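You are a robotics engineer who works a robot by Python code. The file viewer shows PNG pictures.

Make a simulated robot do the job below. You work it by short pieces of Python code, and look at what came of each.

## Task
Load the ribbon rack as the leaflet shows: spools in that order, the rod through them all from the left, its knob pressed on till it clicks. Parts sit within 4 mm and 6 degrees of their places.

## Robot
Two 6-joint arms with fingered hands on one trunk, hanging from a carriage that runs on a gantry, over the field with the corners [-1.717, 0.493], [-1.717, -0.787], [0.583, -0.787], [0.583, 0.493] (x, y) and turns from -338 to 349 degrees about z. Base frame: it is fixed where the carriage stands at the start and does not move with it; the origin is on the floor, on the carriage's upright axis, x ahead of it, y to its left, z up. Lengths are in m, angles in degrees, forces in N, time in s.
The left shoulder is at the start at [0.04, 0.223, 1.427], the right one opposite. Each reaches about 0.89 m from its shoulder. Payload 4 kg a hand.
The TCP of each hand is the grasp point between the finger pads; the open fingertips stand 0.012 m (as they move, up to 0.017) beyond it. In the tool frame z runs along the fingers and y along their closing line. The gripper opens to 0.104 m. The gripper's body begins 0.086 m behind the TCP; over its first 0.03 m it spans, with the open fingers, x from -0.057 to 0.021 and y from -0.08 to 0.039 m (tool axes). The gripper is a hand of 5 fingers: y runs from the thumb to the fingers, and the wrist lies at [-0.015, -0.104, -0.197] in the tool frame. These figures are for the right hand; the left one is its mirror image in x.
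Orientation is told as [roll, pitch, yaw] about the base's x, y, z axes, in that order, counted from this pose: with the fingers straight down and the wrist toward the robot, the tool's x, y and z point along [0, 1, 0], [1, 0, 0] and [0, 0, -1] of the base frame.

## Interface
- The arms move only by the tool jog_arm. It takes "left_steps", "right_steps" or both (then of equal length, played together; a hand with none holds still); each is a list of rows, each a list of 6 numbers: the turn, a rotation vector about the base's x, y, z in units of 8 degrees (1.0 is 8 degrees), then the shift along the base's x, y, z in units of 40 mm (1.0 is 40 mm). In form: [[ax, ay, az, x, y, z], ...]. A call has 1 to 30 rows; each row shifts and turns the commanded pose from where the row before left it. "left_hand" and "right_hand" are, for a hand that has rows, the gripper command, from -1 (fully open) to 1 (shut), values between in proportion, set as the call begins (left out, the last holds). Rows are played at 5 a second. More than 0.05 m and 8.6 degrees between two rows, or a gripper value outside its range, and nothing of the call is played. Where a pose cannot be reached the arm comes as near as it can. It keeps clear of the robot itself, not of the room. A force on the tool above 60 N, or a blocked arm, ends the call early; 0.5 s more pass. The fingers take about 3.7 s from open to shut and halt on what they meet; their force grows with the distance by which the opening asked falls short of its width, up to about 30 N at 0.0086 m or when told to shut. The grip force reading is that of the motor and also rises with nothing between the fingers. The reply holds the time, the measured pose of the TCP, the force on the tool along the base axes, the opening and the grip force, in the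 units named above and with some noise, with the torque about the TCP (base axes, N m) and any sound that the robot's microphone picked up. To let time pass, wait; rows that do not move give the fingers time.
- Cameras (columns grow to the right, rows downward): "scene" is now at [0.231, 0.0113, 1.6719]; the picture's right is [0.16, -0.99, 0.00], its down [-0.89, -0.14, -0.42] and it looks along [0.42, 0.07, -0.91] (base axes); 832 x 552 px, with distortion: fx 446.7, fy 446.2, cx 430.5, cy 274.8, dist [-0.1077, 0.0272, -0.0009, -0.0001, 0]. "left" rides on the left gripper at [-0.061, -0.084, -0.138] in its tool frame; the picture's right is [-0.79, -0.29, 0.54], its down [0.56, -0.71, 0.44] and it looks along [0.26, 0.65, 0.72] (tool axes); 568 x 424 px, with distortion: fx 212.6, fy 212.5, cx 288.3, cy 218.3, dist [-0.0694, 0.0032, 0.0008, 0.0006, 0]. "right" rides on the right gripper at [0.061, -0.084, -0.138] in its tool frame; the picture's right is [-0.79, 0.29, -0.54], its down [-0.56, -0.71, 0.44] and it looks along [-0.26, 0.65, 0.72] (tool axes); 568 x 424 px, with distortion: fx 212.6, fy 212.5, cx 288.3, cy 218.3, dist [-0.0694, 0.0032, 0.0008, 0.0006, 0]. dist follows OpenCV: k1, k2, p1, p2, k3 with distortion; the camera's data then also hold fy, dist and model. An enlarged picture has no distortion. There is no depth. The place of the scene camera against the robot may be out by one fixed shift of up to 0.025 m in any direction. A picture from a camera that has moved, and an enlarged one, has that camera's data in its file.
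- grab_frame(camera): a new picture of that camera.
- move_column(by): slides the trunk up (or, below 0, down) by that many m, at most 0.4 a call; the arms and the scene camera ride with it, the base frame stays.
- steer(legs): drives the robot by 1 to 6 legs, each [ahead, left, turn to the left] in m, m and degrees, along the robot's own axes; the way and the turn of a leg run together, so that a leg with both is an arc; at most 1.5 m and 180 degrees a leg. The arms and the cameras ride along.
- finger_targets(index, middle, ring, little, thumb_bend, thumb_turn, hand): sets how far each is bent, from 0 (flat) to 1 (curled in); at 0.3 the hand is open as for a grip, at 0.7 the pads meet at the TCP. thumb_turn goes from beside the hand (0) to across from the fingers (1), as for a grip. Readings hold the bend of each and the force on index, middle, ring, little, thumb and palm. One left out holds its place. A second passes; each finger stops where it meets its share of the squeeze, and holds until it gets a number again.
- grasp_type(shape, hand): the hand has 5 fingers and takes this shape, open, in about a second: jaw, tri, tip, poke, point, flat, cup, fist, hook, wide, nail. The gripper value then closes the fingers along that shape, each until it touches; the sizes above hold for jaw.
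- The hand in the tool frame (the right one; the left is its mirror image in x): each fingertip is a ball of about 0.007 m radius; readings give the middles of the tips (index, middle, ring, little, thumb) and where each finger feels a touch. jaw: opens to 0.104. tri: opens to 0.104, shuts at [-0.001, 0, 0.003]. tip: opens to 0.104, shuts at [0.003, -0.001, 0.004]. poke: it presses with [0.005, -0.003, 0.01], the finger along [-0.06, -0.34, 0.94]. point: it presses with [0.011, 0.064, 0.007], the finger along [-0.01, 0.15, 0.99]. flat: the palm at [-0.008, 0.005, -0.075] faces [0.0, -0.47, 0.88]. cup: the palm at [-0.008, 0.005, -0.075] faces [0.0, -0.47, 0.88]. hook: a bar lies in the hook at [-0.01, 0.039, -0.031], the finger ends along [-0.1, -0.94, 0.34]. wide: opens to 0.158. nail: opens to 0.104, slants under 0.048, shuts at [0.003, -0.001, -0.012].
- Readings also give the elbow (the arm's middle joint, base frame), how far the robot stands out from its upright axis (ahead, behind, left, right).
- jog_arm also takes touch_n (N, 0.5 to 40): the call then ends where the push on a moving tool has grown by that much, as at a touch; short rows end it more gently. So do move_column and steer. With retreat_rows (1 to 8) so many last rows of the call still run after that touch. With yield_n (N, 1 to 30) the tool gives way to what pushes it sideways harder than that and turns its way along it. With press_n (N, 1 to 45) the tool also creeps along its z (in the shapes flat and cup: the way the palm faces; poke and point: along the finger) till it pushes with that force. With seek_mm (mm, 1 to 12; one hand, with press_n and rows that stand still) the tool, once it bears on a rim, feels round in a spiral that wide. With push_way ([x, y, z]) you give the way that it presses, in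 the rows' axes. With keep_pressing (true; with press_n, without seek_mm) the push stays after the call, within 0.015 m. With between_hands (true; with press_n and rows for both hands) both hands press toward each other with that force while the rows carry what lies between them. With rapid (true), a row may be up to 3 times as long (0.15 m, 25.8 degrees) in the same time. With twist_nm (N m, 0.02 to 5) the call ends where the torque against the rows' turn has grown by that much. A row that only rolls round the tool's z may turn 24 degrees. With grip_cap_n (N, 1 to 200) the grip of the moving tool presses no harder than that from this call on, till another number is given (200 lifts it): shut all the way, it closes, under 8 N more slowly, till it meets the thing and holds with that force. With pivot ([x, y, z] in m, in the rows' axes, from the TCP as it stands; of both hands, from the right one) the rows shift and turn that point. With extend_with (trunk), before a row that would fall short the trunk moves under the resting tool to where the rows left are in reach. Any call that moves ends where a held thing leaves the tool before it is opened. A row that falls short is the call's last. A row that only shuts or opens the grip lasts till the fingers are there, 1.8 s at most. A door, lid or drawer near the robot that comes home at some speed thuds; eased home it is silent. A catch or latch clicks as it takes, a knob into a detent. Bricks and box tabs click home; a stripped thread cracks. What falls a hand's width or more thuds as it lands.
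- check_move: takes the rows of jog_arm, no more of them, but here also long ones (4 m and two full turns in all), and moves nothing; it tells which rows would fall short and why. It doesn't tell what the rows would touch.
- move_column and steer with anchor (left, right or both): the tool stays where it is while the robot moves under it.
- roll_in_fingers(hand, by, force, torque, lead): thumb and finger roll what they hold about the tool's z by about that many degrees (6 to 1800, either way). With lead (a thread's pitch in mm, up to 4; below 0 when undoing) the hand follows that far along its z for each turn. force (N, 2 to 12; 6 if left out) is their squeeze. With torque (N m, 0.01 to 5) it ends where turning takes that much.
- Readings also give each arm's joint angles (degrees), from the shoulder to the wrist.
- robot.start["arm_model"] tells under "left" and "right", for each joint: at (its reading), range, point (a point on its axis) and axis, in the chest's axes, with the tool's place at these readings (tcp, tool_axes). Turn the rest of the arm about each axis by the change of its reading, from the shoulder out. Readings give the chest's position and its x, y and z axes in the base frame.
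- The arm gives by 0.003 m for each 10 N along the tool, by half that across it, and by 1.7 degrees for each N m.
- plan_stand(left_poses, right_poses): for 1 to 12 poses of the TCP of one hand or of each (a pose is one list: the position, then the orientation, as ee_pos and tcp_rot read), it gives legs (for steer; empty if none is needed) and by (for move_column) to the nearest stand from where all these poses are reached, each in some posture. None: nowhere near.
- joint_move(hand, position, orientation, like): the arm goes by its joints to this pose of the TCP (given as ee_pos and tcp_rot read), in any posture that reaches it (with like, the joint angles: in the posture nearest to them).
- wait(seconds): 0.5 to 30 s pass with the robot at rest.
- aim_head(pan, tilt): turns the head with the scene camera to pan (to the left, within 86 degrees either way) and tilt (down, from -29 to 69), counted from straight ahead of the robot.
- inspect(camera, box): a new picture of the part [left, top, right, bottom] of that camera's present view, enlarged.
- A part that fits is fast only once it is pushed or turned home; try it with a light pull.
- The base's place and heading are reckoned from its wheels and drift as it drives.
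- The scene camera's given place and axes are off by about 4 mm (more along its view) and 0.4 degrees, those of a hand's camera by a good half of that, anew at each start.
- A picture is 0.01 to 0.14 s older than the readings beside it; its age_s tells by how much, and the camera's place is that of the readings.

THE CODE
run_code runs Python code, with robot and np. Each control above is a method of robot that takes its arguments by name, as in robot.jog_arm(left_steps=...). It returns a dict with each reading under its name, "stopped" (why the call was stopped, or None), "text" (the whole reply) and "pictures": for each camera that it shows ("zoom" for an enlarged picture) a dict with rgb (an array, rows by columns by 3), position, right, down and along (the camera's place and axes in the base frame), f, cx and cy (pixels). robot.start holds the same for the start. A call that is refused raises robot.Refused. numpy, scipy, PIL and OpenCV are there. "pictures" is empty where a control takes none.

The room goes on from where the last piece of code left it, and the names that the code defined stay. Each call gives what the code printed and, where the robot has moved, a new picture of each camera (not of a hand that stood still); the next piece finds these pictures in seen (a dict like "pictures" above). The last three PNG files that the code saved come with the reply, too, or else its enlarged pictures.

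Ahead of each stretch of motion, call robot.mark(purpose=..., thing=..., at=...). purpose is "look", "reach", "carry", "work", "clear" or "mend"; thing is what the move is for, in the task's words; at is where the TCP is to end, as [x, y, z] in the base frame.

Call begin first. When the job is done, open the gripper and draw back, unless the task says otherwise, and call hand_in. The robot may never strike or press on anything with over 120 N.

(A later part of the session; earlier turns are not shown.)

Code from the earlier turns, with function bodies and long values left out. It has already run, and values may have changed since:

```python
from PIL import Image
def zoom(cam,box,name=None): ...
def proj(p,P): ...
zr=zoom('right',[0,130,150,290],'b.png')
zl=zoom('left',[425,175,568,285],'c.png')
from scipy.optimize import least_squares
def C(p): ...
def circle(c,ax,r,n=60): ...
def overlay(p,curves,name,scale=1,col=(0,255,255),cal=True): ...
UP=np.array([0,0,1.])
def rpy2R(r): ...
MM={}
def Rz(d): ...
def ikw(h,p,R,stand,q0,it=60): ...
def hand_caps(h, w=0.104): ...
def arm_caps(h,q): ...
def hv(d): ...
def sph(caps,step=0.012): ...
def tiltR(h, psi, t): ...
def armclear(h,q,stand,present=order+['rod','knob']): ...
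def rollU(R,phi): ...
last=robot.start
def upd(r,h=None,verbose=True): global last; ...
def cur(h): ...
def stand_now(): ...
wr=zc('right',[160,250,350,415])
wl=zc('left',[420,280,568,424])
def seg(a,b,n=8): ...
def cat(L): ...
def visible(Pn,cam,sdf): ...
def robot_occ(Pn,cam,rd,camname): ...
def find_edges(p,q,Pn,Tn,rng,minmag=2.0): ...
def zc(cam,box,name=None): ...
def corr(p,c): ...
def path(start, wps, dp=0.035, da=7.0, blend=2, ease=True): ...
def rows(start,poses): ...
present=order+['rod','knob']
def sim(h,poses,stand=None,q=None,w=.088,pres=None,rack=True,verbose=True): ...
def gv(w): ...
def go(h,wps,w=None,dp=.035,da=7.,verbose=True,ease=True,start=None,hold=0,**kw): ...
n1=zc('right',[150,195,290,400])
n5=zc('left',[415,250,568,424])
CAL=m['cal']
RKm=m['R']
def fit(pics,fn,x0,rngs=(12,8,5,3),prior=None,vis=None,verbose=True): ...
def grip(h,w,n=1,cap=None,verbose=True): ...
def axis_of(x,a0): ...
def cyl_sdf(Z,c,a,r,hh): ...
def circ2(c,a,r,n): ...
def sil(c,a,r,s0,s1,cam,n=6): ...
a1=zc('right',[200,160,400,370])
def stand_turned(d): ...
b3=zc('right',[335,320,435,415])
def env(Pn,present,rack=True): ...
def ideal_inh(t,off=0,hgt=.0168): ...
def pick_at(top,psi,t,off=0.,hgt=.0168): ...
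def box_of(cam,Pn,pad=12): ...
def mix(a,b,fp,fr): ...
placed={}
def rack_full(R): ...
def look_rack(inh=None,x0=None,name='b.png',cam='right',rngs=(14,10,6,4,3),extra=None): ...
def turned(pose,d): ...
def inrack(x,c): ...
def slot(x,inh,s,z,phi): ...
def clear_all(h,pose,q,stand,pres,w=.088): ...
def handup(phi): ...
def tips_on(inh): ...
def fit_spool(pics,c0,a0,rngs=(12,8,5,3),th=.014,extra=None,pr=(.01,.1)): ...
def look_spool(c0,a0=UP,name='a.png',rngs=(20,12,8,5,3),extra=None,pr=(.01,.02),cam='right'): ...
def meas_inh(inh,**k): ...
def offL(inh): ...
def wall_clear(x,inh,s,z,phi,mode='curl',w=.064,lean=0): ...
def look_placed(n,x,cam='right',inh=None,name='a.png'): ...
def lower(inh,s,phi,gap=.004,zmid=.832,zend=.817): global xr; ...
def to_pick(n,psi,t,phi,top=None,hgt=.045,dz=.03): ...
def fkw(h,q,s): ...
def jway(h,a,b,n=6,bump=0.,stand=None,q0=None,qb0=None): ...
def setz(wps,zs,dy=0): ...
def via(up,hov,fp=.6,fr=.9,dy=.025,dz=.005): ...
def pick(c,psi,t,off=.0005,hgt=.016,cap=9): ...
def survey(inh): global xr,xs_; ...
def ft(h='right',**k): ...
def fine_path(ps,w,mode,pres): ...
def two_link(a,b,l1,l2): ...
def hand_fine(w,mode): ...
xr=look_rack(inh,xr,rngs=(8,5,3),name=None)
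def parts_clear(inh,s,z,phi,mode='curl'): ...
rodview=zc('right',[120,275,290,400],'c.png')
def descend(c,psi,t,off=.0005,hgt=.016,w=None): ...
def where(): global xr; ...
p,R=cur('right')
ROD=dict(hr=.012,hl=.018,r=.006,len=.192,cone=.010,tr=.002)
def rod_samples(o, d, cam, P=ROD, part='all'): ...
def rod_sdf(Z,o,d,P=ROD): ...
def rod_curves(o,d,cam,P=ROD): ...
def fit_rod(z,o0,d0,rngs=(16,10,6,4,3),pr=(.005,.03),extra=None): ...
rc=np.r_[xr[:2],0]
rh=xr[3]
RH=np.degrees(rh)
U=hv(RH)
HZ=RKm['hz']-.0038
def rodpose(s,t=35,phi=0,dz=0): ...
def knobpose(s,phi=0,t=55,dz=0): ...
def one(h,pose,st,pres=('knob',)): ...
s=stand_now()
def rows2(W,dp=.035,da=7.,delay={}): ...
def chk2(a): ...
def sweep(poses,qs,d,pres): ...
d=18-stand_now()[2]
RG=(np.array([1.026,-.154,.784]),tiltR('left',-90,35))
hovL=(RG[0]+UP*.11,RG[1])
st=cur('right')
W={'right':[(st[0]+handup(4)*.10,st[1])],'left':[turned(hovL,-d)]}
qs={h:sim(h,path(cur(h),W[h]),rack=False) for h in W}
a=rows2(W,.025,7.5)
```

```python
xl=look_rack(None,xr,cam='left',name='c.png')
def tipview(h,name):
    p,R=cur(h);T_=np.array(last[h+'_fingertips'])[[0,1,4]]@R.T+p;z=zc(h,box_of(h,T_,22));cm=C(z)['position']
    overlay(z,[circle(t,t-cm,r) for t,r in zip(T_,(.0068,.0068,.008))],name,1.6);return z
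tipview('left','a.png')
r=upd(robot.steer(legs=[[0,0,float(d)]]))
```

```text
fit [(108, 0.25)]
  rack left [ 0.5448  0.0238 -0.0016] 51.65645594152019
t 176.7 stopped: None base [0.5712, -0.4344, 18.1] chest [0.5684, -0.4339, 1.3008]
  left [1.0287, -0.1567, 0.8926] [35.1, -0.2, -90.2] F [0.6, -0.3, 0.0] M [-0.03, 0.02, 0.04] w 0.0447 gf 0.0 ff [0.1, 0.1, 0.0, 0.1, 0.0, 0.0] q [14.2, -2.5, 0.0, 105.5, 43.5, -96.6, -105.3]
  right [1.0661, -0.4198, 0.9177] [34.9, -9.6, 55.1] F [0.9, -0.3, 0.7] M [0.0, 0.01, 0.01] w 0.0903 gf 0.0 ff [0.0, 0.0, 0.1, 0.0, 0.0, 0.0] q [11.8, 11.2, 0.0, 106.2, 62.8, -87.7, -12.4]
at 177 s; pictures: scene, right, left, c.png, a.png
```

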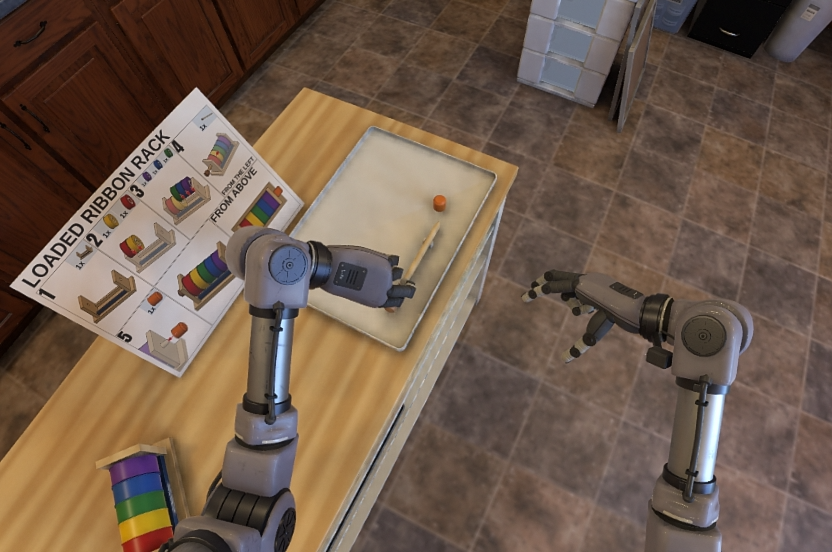

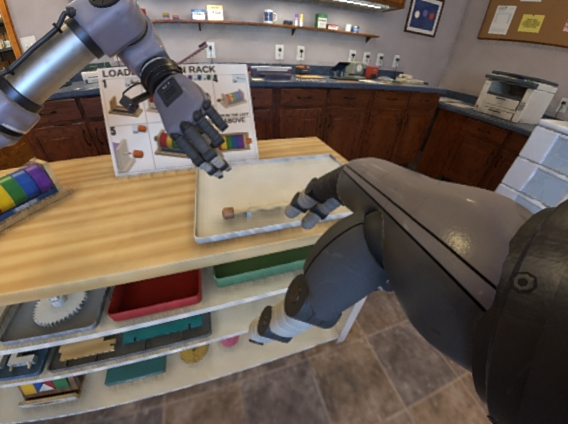

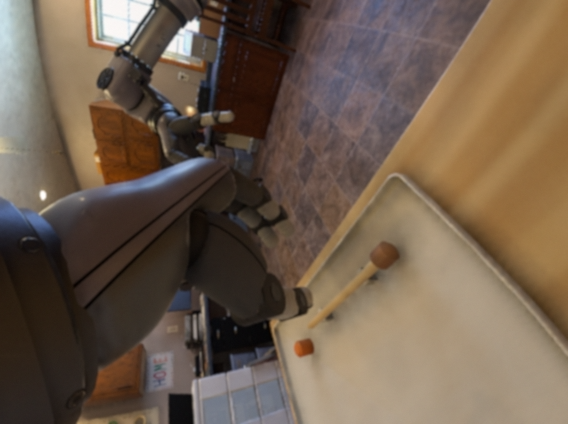

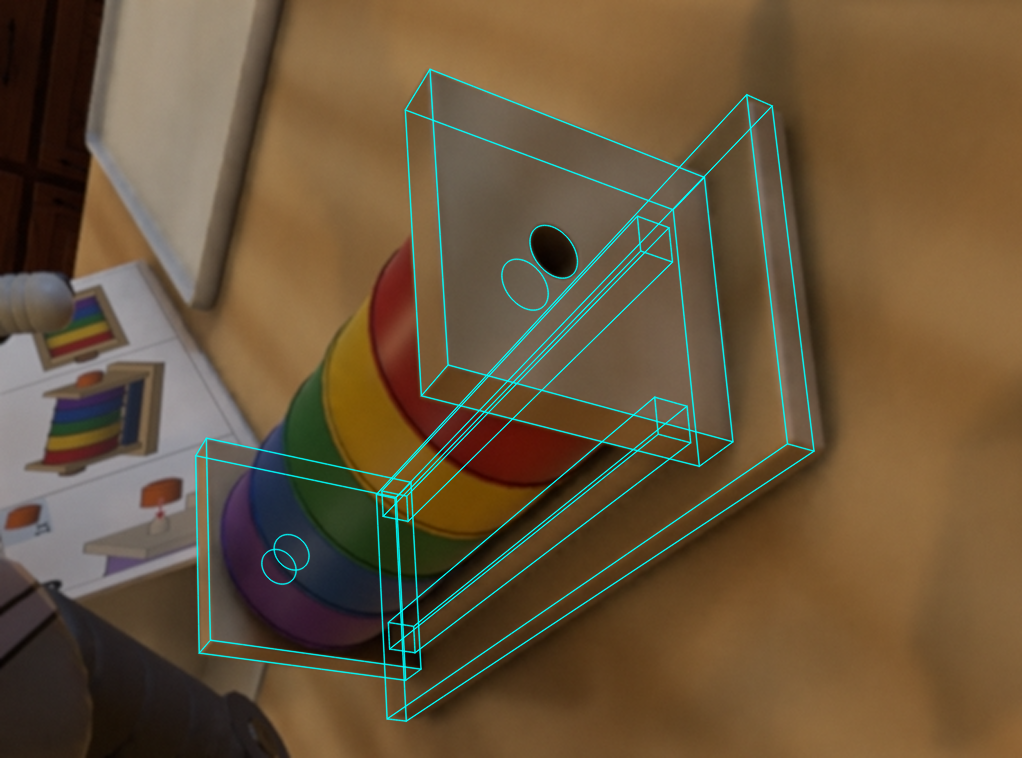

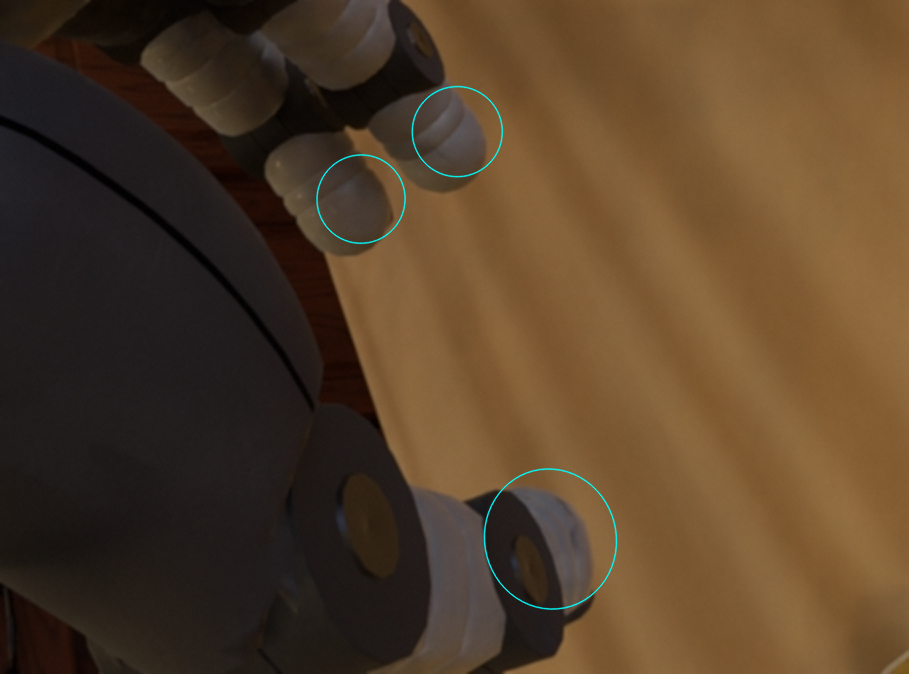

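```python
z=tipview('left',None);p,R=cur('left');T_=np.array(last['left_fingertips'])[[0,1,4]]@R.T+p
uv0=proj(C(z),T_);print(uv0*1.6);obs=uv0+np.array([[-16,15.5],[-12,13],[-22,18]])/1.6
f=lambda c:np.r_[((proj(corr(z,c),T_)-obs)/3).ravel(),c[:3]/.0015,c[3:]/.003]
cl=least_squares(f,np.zeros(6)).x;print(cl,f(cl)[:6]*3);CAL['left']=cl
tipview('left','a.png');tipview('right','b.png')
def look_rod(cam,o0,d0,name='c.png',rngs=(24,16,10,6,4,3),pr=(.005,.02),extra=None,upto=1.):
    z=zc(cam,box_of(cam,np.array([o0-d0*.025,o0+d0*ROD['len']*upto]),24));o,d=fit_rod(z,o0,d0,rngs,pr,extra)
    if name: overlay(z,rod_curves(o,d,C(z)['position']),name,1.6 if cam!='scene' else 1.2)
    print('  rod',cam,o,d);return o,d
o,dd=look_rod('left',np.array([1.0375,-.1545,.7805]),np.array([1.,0,0]))
```

```text
[[457.031  128.956 ]
 [361.0038 195.8316]
 [549.2437 538.7018]]
[ 0.0037  0.0005 -0.     -0.0006  0.0022 -0.001 ] [ 0.9615  0.1464 -0.8548  1.632   2.8101 -0.9967]
  fit [(135, 0.35)]
  rod left [ 1.0402 -0.1603  0.7745] [0.9999 0.0003 0.0115]
at 177 s; pictures: a.png, b.png, c.png
```

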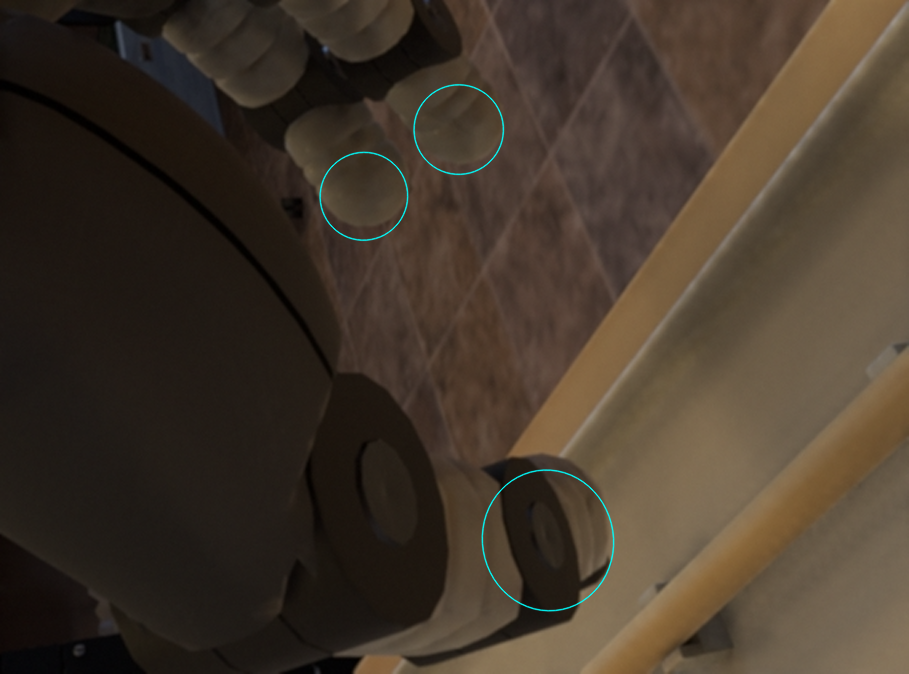

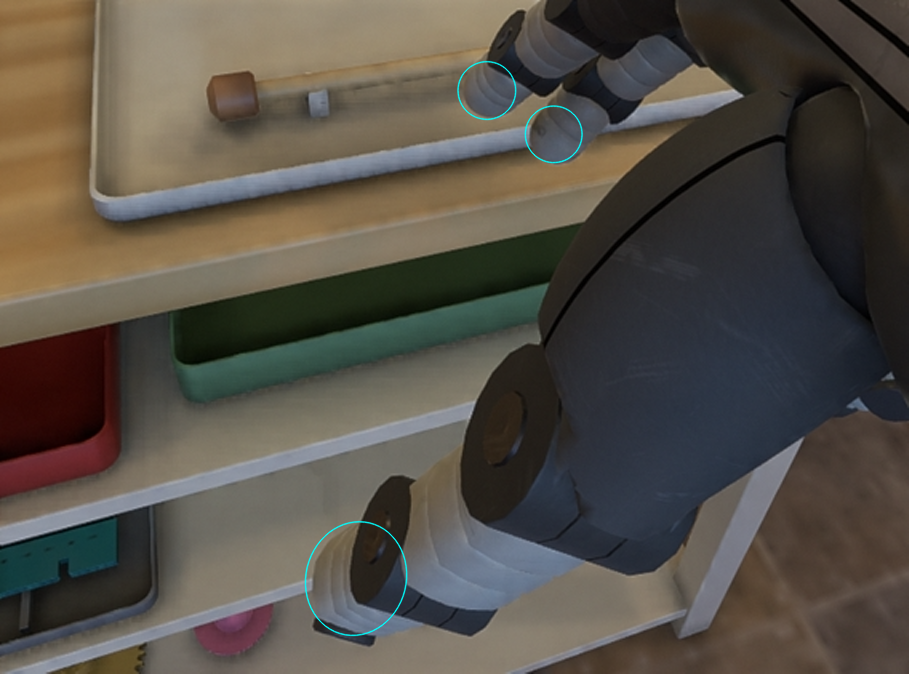

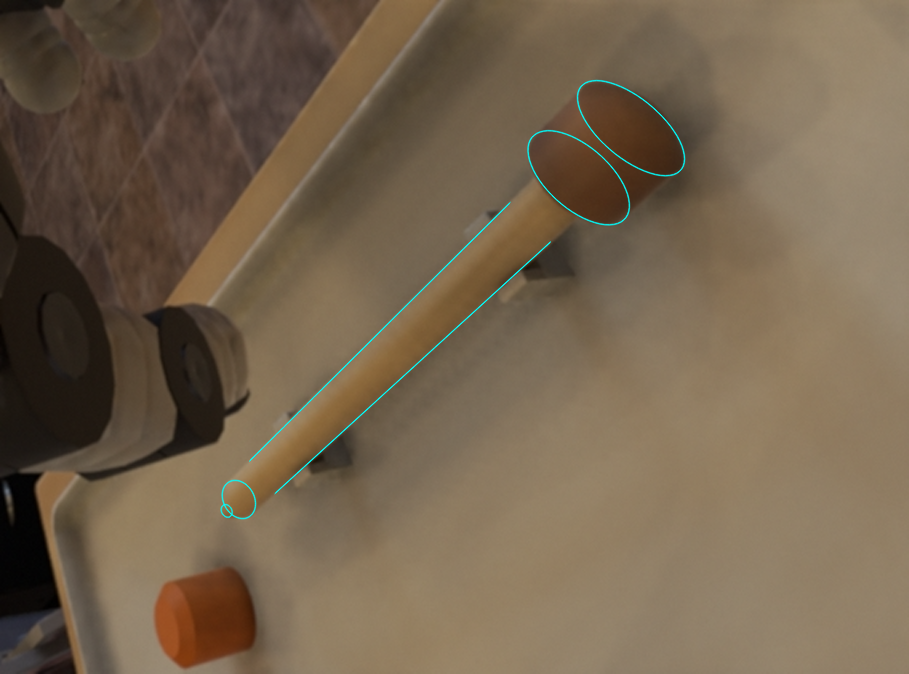

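```python
for z in (zl,wl,n5,zc('left',[200,100,400,300]),zr,wr,n1,a1,b3,rodview,zc('right',[200,100,400,300])):
    h=z['cam'];rd=z['rd'];p=np.array(rd[h+'_ee_pos']);R=rpy2R(rd[h+'_tcp_rot']);print(h,R.T@(z['position']-p),R.T@z['along'],R.T@z['right'])
```

```text
left [-0.0623 -0.0847 -0.1396] [0.2558 0.6476 0.7178] [-0.7896 -0.2885  0.5416]
left [-0.06   -0.0853 -0.1389] [0.2578 0.6474 0.7172] [-0.7896 -0.2864  0.5426]
left [-0.0601 -0.0851 -0.1404] [0.2561 0.6471 0.7181] [-0.7902 -0.2879  0.5411]
left [-0.0612 -0.0825 -0.1398] [0.2575 0.6455 0.7191] [-0.7895 -0.2885  0.5416]
right [ 0.0606 -0.0845 -0.1393] [-0.2561  0.6479  0.7174] [-0.7896  0.2878 -0.5419]
right [ 0.0617 -0.0813 -0.1365] [-0.2541  0.6464  0.7194] [-0.7908  0.2892 -0.5394]
right [ 0.0612 -0.0838 -0.1378] [-0.2565  0.6466  0.7184] [-0.7885  0.2899 -0.5425]
right [ 0.0594 -0.0817 -0.1377] [-0.2585  0.6482  0.7163] [-0.7888  0.2865 -0.544 ]
right [ 0.0612 -0.0822 -0.1386] [-0.2593  0.6461  0.7178] [-0.7873  0.2891 -0.5446]
right [ 0.0602 -0.0827 -0.1383] [-0.2549  0.6468  0.7189] [-0.7889  0.2908 -0.5413]
right [ 0.0603 -0.0839 -0.1378] [-0.2574  0.647   0.7177] [-0.7877  0.2898 -0.5437]
at 177 s; pictures: 378_zoom.png, 379_zoom.png
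```

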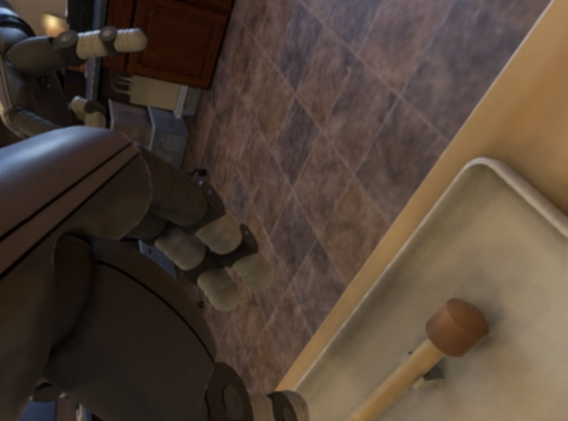

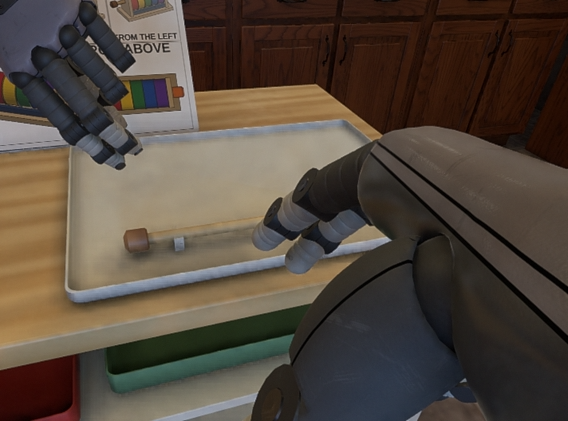

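```python
def mount(h):
    s=1 if h=='right' else -1;al=np.array([-s*.2567,.647,.718]);al/=np.linalg.norm(al);ri=np.array([-.789,s*.2885,-s*.5423]);ri-=al*(ri@al);ri/=np.linalg.norm(ri)
    return np.array([s*.061,-.084,-.138]),ri,np.cross(al,ri),al
def zc(cam,box,name=None):
    z=dict(zoom(cam,[float(b) for b in box],name));z['cam']=cam;z['rd']=last
    if cam!='scene':
        p,R=cur(cam);a,b,c_,d_=mount(cam);z['position'],z['right'],z['down'],z['along']=p+R@a,R@b,R@c_,R@d_
    return z
def tipcal(h):
    p,R=cur(h);T_=np.array(last[h+'_fingertips'])[[0,1,4]]@R.T+p;z=zc(h,box_of(h,T_[:2],24));z2=dict(z);g=z['rgb'].astype(float);lo,hi=np.percentile(g,[1,99]);z2['rgb']=np.clip((g-lo)/(hi-lo)*255,0,255).astype(np.uint8)
    cm=C(z)['position'];return overlay(z2,[circle(t,t-cm,r) for t,r in zip(T_,(.0068,.0068,.008))],None,1.6),z
CAL['left']=np.array([.002,.0005,0,-.002,.001,-.001])
for h,n in (('left','a.png'),('right','b.png')):
    im,z=tipcal(h);Image.fromarray(im).save(n);print(z['f'],last[h+'_fingertips'])
```

```text
1499.9 [[-0.0085, 0.0299, 0.0036], [0.0103, 0.0296, 0.0036], [0.0265, -0.0069, -0.0553], [0.0424, -0.0102, -0.0621], [-0.0002, -0.0311, 0.0034]]
1518.4 [[0.0101, 0.0519, 0.0042], [-0.0095, 0.0519, 0.003], [-0.0264, -0.0072, -0.0566], [-0.0422, -0.0096, -0.0614], [-0.0004, -0.0531, 0.003]]
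at 177 s; pictures: a.png, b.png
```

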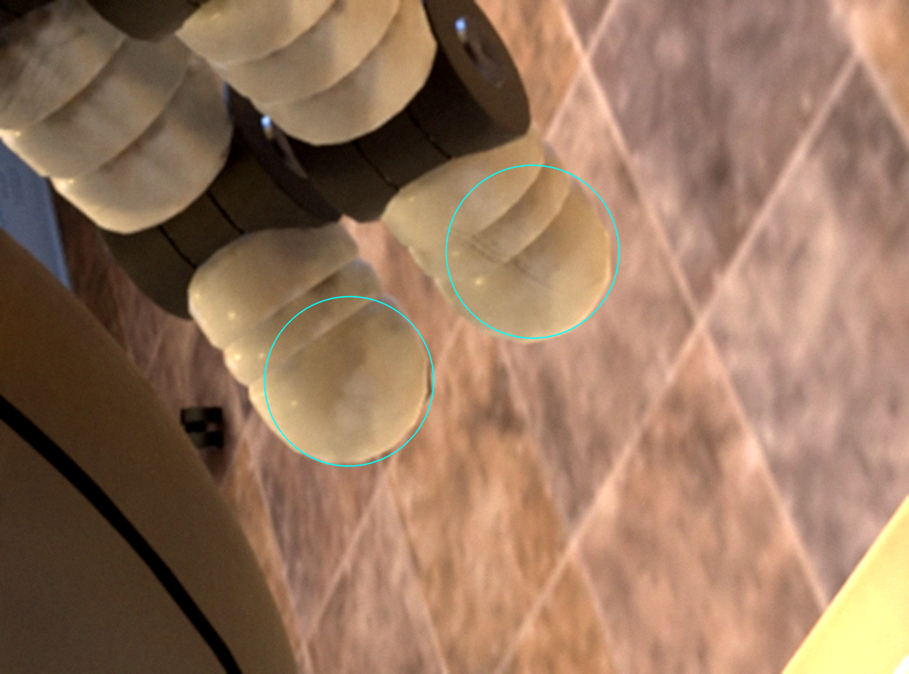

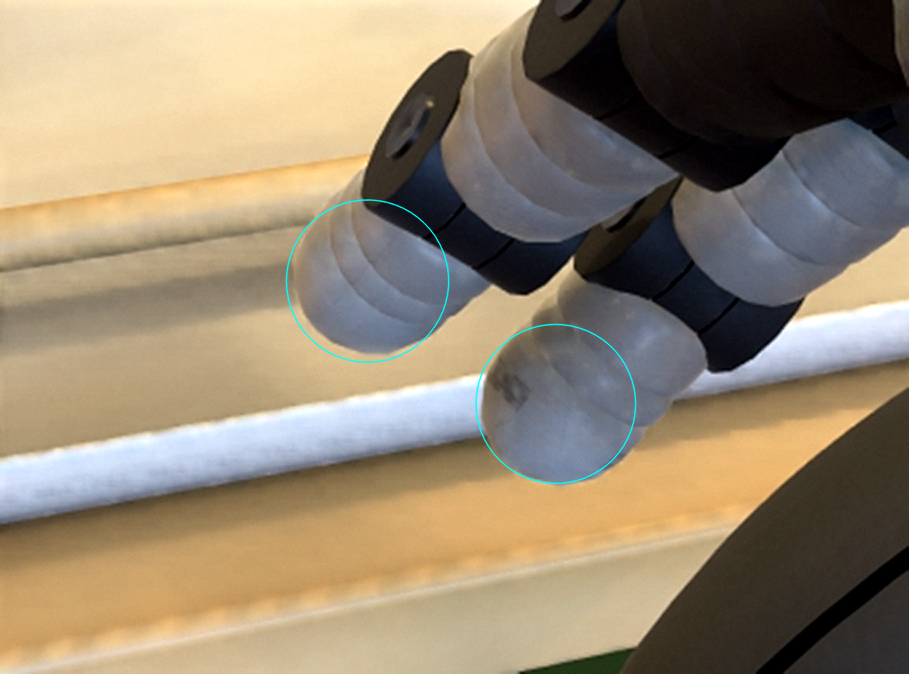

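```python
CAL['left'][0]=.0024
o0=np.array([1.0385,-.157,.779]);EX=np.array([1.,0,0])
bx=lambda cam,upto=1.: box_of(cam,np.array([o0-EX*.025,o0+EX*ROD['len']*upto]),24)
v1=zc('left',bx('left'))
r=go('left',[(np.array([1.027,-.157,.817]),RG[1])],dp=.025)
v2=zc('left',bx('left'));v3=zc('right',box_of('right',np.array([o0-EX*.025,o0+EX*.1,o0+UP*.06]),10))
def fit_rod_multi(pics,o0,d0,rngs=(24,16,10,6,4,3)):
    keys=['hr','hl','r','len'];x0=np.r_[o0,0,0,[ROD[k] for k in keys],np.zeros(3*len(pics))];x=x0.copy()
    sig=np.r_[[.005]*3,.01,.01,.0005,.001,.0002,.001,np.concatenate([[s]*3 for _,s in pics])]
    def get(x,i):
        P=dict(ROD);P.update(zip(keys,x[5:9]));return x[:3]+x[9+3*i:12+3*i],axis_of(x[3:5],d0),P
    for rng in rngs:
        D=[]
        for i,(p,_) in enumerate(pics):
            q=C(p);o,d,P=get(x,i);A,Tn=rod_samples(o,d,q['position'],P);e,nn,ok=find_edges(p,q,A,Tn,rng)
            ok&=robot_occ(A,q['position'],p['rd'],p['cam'])&visible(A,q['position'],lambda Z:rod_sdf(Z,o,d,P));D.append((q,e,nn,ok))
        def f(x):
            r=[]
            for i,(q,e,nn,ok) in enumerate(D):
                o,d,P=get(x,i);r.append(((proj(q,rod_samples(o,d,q['position'],P)[0])-e)*nn).sum(1)[ok])
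            r=np.concatenate(r)/max(1,rng/4);return np.r_[np.sign(r)*np.sqrt(np.log1p(r*r))*.5,(x-x0)/sig]
        x=least_squares(f,x,x_scale=.001,max_nfev=20).x
    return [get(x,i) for i in range(len(pics))]
res_=fit_rod_multi([(v1,.0004),(v2,.0004),(v3,.0015),(wr,.002),(rodview,.002)],o0,EX)
for a in res_: print(a[0],a[1])
print(res_[0][2])
for z,a,n in zip((v1,v2,v3),res_,('a.png','b.png','c.png')): overlay(z,rod_curves(a[0],a[1],C(z)['position'],a[2]),n,1.6)
```

```text
t 178.1 stopped: None base [0.5713, -0.4344, 18.1] chest [0.5684, -0.4337, 1.3008]
  left [1.0259, -0.1573, 0.8181] [35.1, -0.3, -90.2] F [0.3, -0.3, 0.2] M [-0.01, 0.03, -0.02] w 0.0447 gf 0.0 ff [0.0, 0.1, 0.1, 0.0, 0.0, 0.0] q [11.8, -2.1, 0.0, 95.0, 43.8, -87.2, -114.3]
  + left joints allow a turn about the tool's z of [40.0, -80.0]
[ 1.0386 -0.1573  0.7798] [ 1.     -0.0042 -0.0053]
[ 1.0383 -0.1567  0.7793] [ 1.     -0.0042 -0.0053]
[ 1.0381 -0.1562  0.7808] [ 1.     -0.0042 -0.0053]
[ 1.037  -0.1534  0.7796] [ 1.     -0.0042 -0.0053]
[ 1.0376 -0.1553  0.7797] [ 1.     -0.0042 -0.0053]
{'hr': np.float64(0.011928900541581714), 'hl': np.float64(0.0182248501965881), 'r': np.float64(0.005958908013523789), 'len': np.float64(0.19309903531356634), 'cone': 0.01, 'tr': 0.002}
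at 178 s; pictures: scene, left, a.png, b.png, c.png
```

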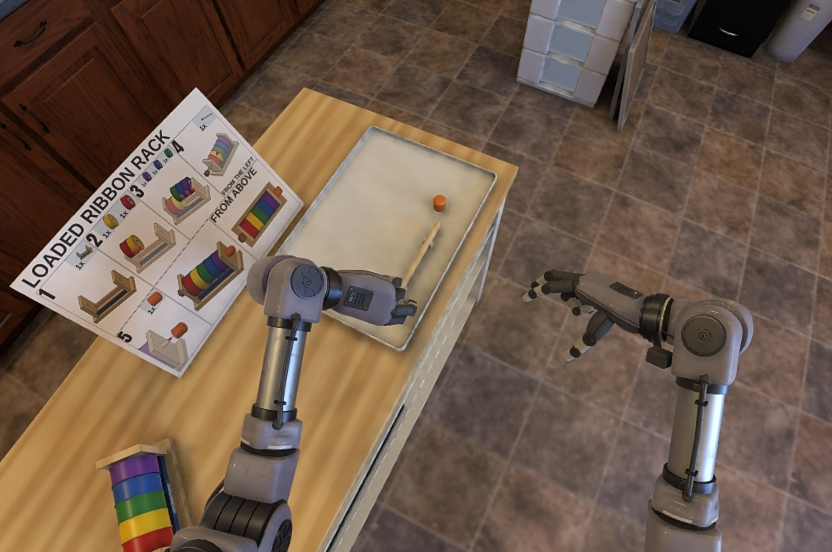

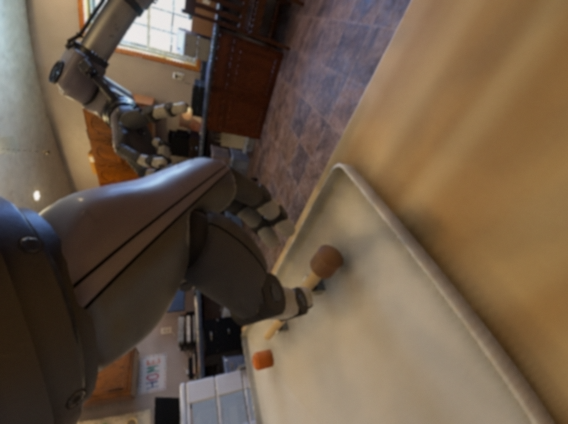

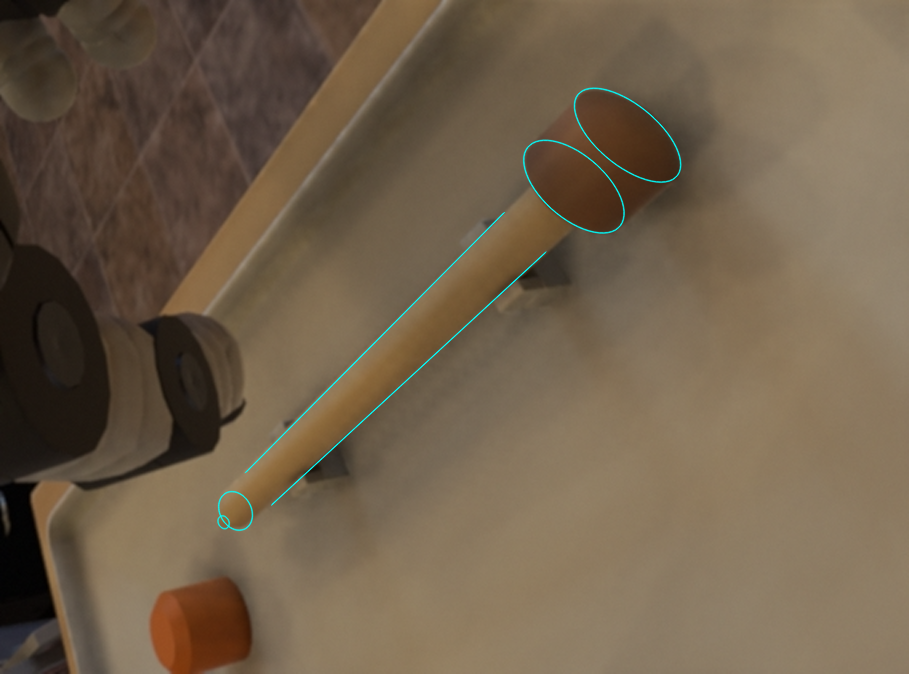

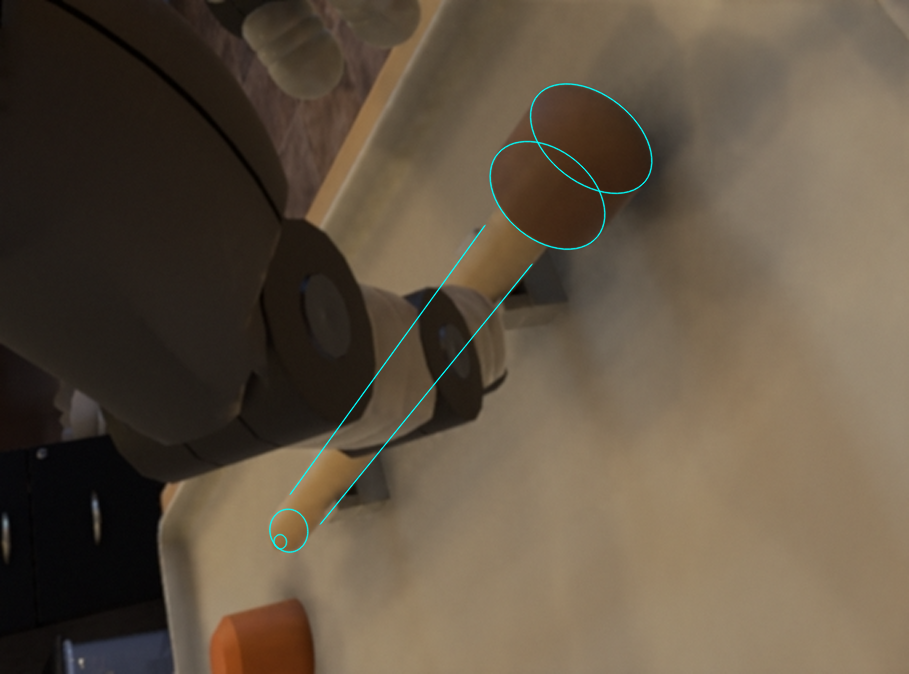

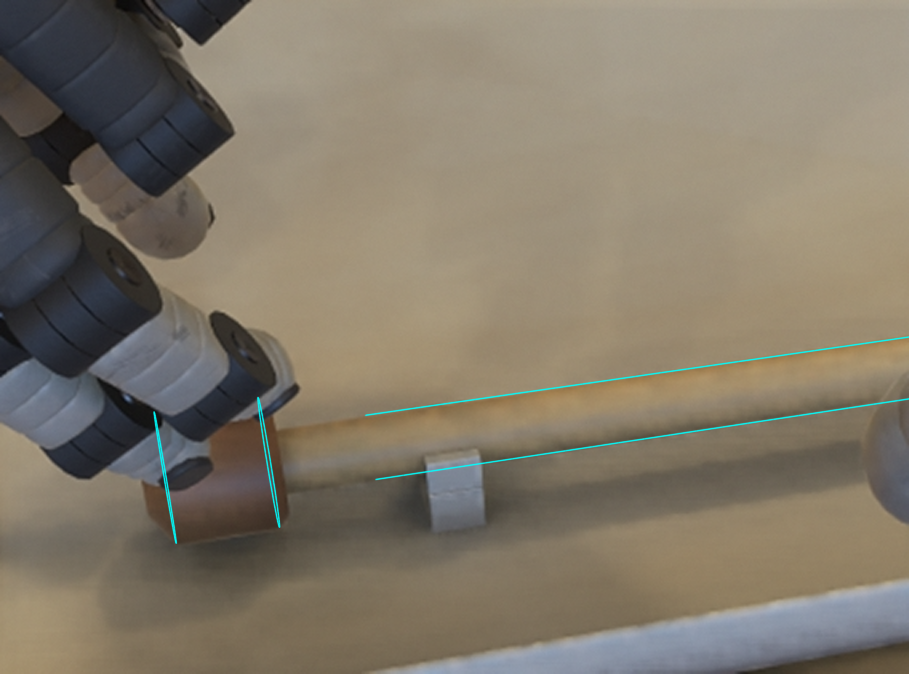

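```python
ROD.update(hr=.012,hl=.018,r=.006,len=.193)
o,dd=res_[1][0],res_[1][1];TL=44
R=tiltR('left',-90.2,TL);g=o-dd*.0088+UP*.0002;G=(g-R@np.array([.0007,-.0005,.004]),R)
r=go('left',[G],dp=.012,touch_n=2.5)
def rod_tips(o,dd):
    p,R=cur('left');F=np.stack([dd,np.cross(UP,dd),UP],1)
    print('  tips in rod frame (mm)',[np.round((p+R@np.array(last['left_fingertips'][i])-o)@F*1000,1).tolist() for i in (0,1,4)])
o,dd=look_rod('left',o,dd,'a.png',(12,8,5,3),(.0015,.004));rod_tips(o,dd)
z=zc('right',box_of('right',np.array([o0-EX*.03,o0+EX*.05,o0+UP*.04]),10),'b.png')
```

```text
t 179.9 stopped: None base [0.5713, -0.4344, 18.1] chest [0.5683, -0.4337, 1.3008]
  left [1.0264, -0.1576, 0.7809] [43.7, 0.5, -89.8] F [-0.2, 0.9, 0.7] M [0.0, 0.01, -0.02] w 0.0447 gf 0.0 ff [0.2, 0.0, 0.0, 0.1, 0.0, 0.0] q [7.7, -0.7, 0.0, 91.3, 48.8, -75.5, -125.6]
  + left joints allow a turn about the tool's z of [40.0, -100.0]
  fit [(57, 0.19)]
  rod left [ 1.0386 -0.1573  0.7778] [ 1.     -0.0043 -0.0047]
  tips in rod frame (mm) [[-15.6, -30.2, -5.7], [-2.0, -29.9, 7.3], [-10.2, 30.8, 0.8]]
at 180 s; pictures: scene, left, a.png, b.png
```

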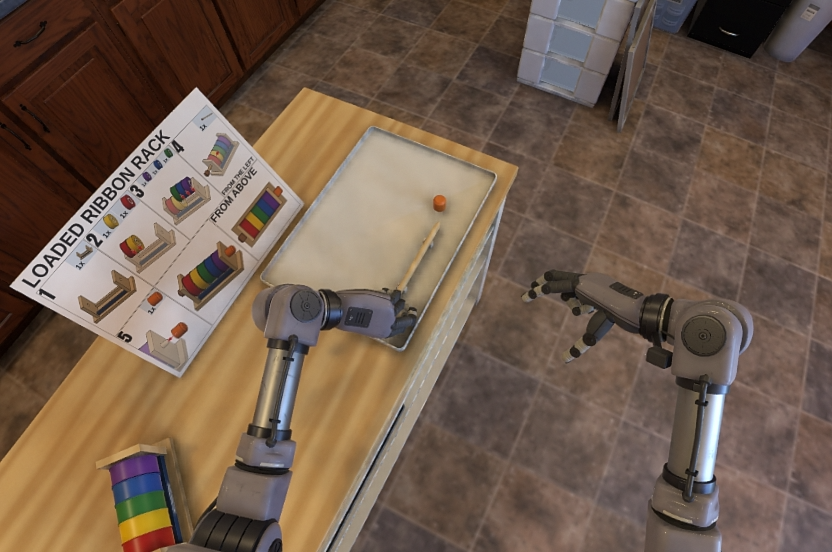

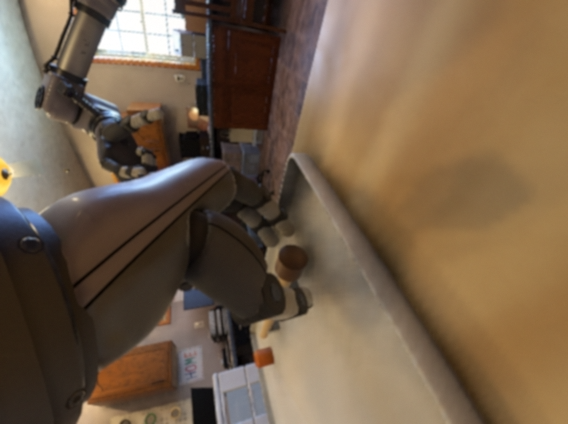

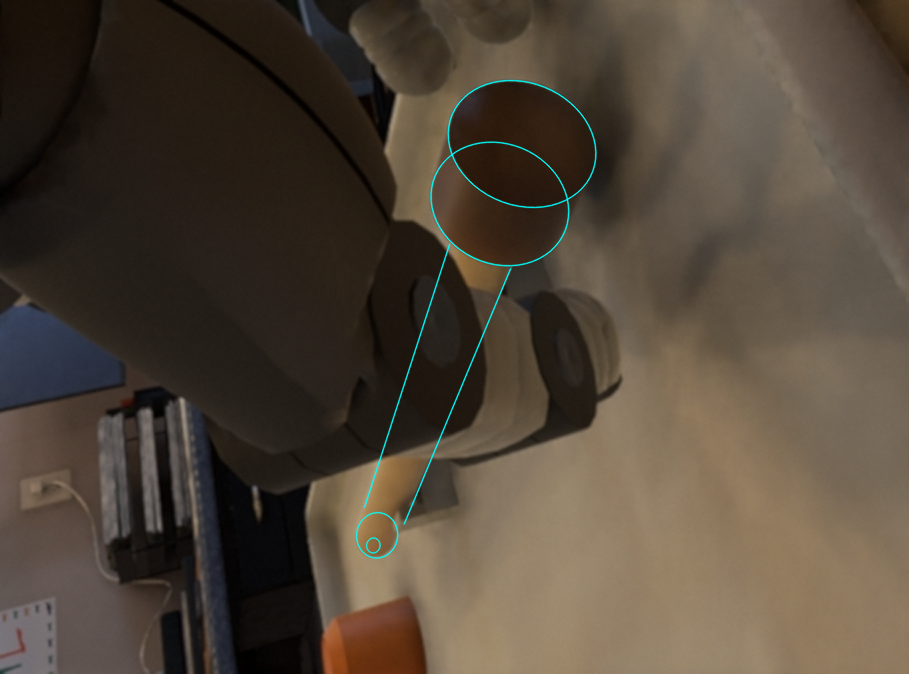

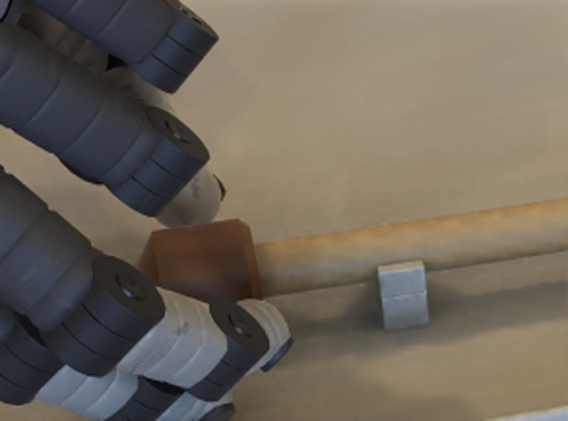

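```python
r=grip('left',0,cap=14)
if r['left_finger forces'][4]<9: r=grip('left',0,cap=14)
rod_tips(o,dd)
if min(r['left_finger forces'][:2])>2.5:
    robot.mark(purpose='carry',thing='rod',at=rodpose(-.30,TL)[0].tolist())
    p,R=cur('left');r=go('left',[(p+UP*.02,R)],dp=.007);print(r['left_fingertips'])
    o1,d1=look_rod('left',o+UP*.02,dd,'a.png',(24,16,10,6,4,3),(.0015,.05));rod_tips(o1,d1)
    z=zc('right',box_of('right',np.array([o0-EX*.03,o0+EX*.2,o0+UP*.05]),10),'b.png');zc('scene',[360,200,470,340],'c.png')
```

```text
t 182.0 stopped: None base [0.5713, -0.4344, 18.1] chest [0.5684, -0.4337, 1.3008]
  left [1.0266, -0.1576, 0.7812] [43.7, 0.5, -89.8] F [-0.9, 0.7, 0.4] M [0.0, -0.02, -0.03] w 0.0182 gf 10.9 ff [3.9, 5.5, 0.0, 0.0, 9.1, 0.1] q [7.7, -0.7, 0.0, 91.3, 48.8, -75.5, -125.6]
  + left_mean force [-0.11, -0.01, 0.05]
  + left_touch [[-0.0061, 0.0107, 0.0033], [0.0085, 0.0093, 0.0053], None, None, [0.0005, -0.0117, 0.0022]]
  + right_mean force [0.03, 0.03, 0.09]
  + left joints allow a turn about the tool's z of [40.0, -100.0]
  tips [[-0.0071, 0.0161, 0.0045], [0.0094, 0.0158, 0.0041], [0.026, -0.0068, -0.0597], [0.041, -0.0099, -0.0654], [-0.0007, -0.018, 0.0035]] [0.64, 0.64, 0.98, 0.99, 0.62, 1.0]
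  tips in rod frame (mm) [[-13.8, -16.4, -4.9], [-2.3, -16.1, 6.8], [-10.2, 17.7, 0.5]]
t 183.2 stopped: None base [0.5713, -0.4344, 18.1] chest [0.5684, -0.4336, 1.3008]
  left [1.0269, -0.1558, 0.8025] [43.7, 0.5, -89.8] F [0.5, 1.5, -0.7] M [-0.02, 0.03, 0.01] w 0.0183 gf 13.9 ff [5.7, 6.7, 0.0, 0.1, 12.6, 0.1] q [7.5, -0.8, 0.0, 95.2, 48.0, -77.9, -122.8]
  + left_touch [[-0.0061, 0.0105, 0.0026], [0.0094, 0.0096, 0.0056], None, None, [-0.0003, -0.0117, 0.003]]
  + left joints allow a turn about the tool's z of [40.0, -90.0]
[[-0.0071, 0.0161, 0.0045], [0.0094, 0.0158, 0.0041], [0.0272, -0.0042, -0.0656], [0.0438, -0.007, -0.0708], [0.0005, -0.0166, 0.0026]]
  fit [(37, 0.21)]
  rod left [ 1.0398 -0.1563  0.7993] [ 0.9988 -0.0139 -0.0477]
  tips in rod frame (mm) [[-14.3, -15.7, -5.1], [-3.3, -15.3, 6.6], [-11.1, 16.9, 1.8]]
at 183 s; pictures: scene, left, a.png, b.png, c.png
```

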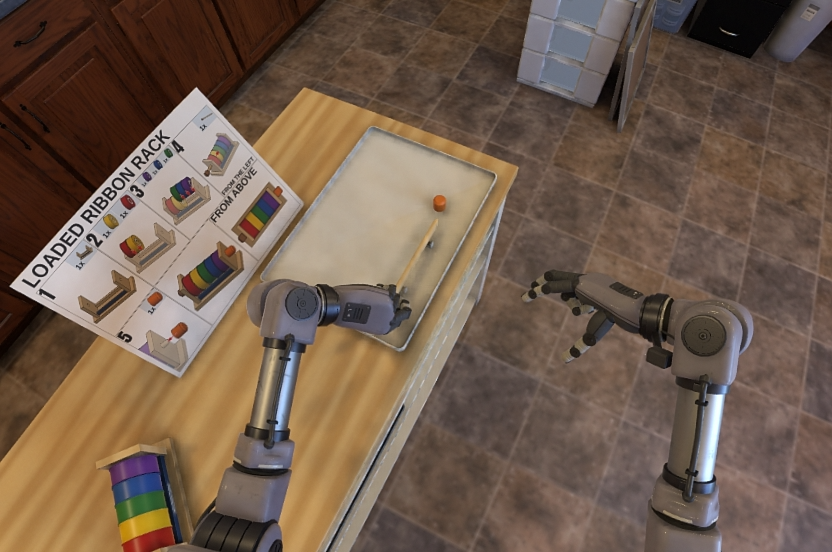

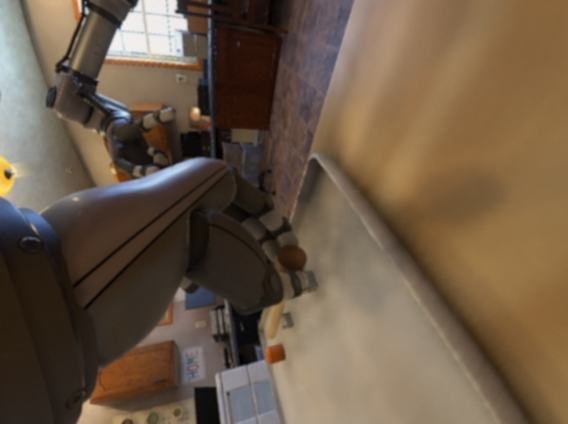

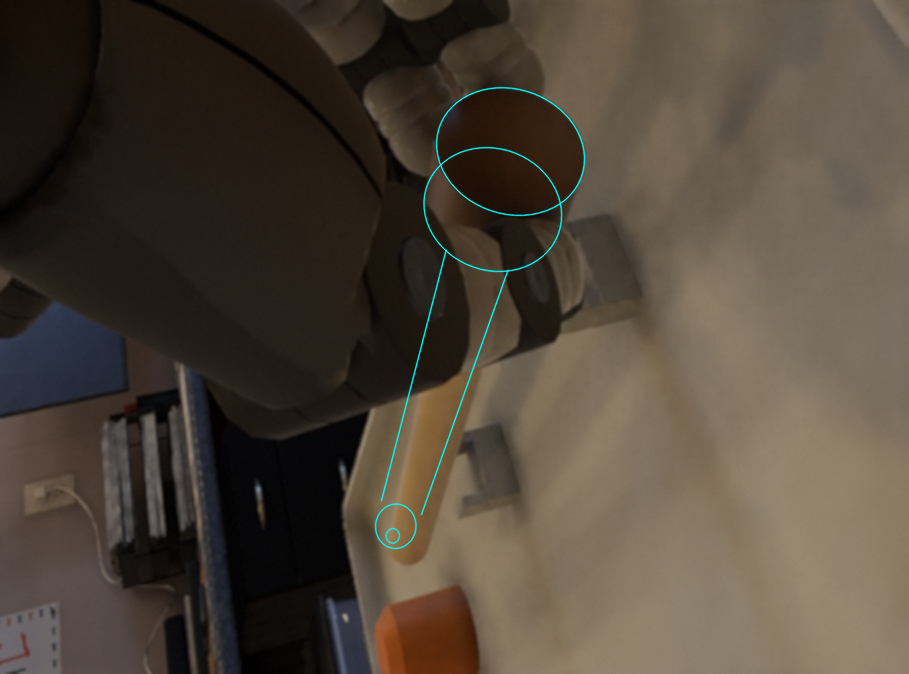

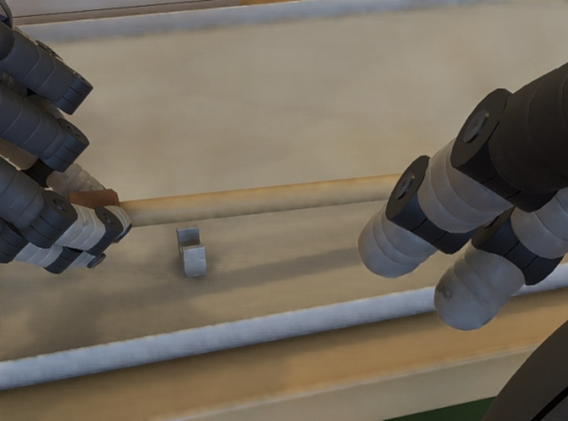

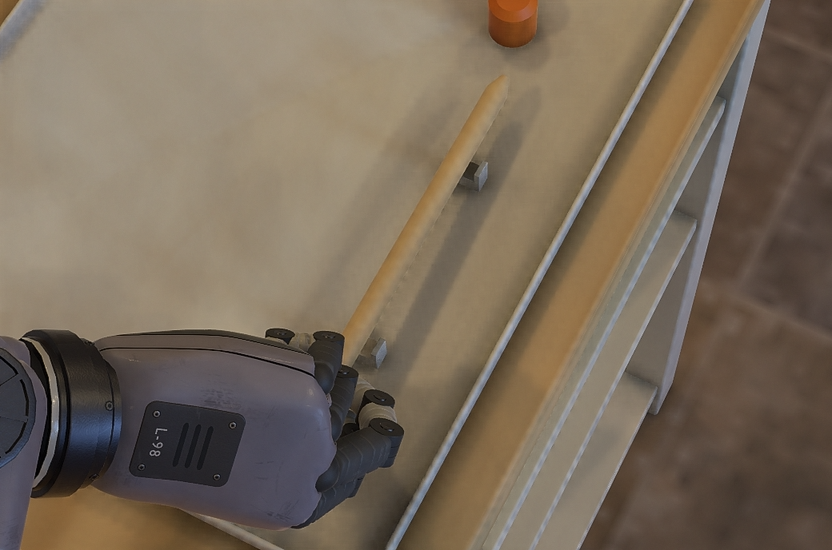

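```python
def unit(v): return np.array(v,float)/np.linalg.norm(v)
o1,d1=look_rod('left',o1,unit([1,.035,-.06]),None,(14,8,5,3),(.0015,.05));rod_tips(o1,d1)
p,R=cur('left');rin=(R.T@(o1-p),R.T@d1);print(rin)
def meas_rod(rin,name='a.png',rngs=(14,8,5,3),**k):
    p,R=cur('left');o,d=look_rod('left',p+R@rin[0],R@rin[1],name,rngs,(.001,.05),**k);rin=(R.T@(o-p),R.T@d);print('  in hand',rin);return rin
r=go('left',[(p+UP*.025,R)],dp=.008);rin=meas_rod(rin)
```

```text
fit [(40, 0.17)]
  rod left [ 1.0398 -0.1559  0.7991] [ 0.998   0.0103 -0.0618]
  tips in rod frame (mm) [[-14.7, -15.8, -4.9], [-3.7, -15.7, 6.8], [-10.7, 16.8, 2.0]]
(array([0.0069, 0.0001, 0.0113]), array([ 0.6788, -0.0063,  0.7343]))
t 184.7 stopped: None base [0.5712, -0.4344, 18.1] chest [0.5683, -0.4336, 1.3008]
  left [1.0247, -0.1556, 0.8264] [43.6, 0.5, -89.7] F [-0.4, -0.4, 0.1] M [0.0, 0.04, -0.02] w 0.0183 gf 13.5 ff [5.5, 6.9, 0.1, 0.0, 12.7, 0.0] q [7.6, -0.9, 0.0, 99.4, 47.2, -80.9, -119.6]
  + left_touch [[-0.0053, 0.0107, 0.0032], [0.0092, 0.01, 0.0052], None, None, [-0.0002, -0.0121, 0.0036]]
  + left joints allow a turn about the tool's z of [40.0, -90.0]
  fit [(44, 0.1)]
  rod left [ 1.0374 -0.1557  0.8229] [ 0.9974  0.0128 -0.0708]
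  in hand (array([0.0068, 0.0002, 0.0112]), array([ 0.6735, -0.0069,  0.7392]))
at 185 s; pictures: scene, left, a.png
```

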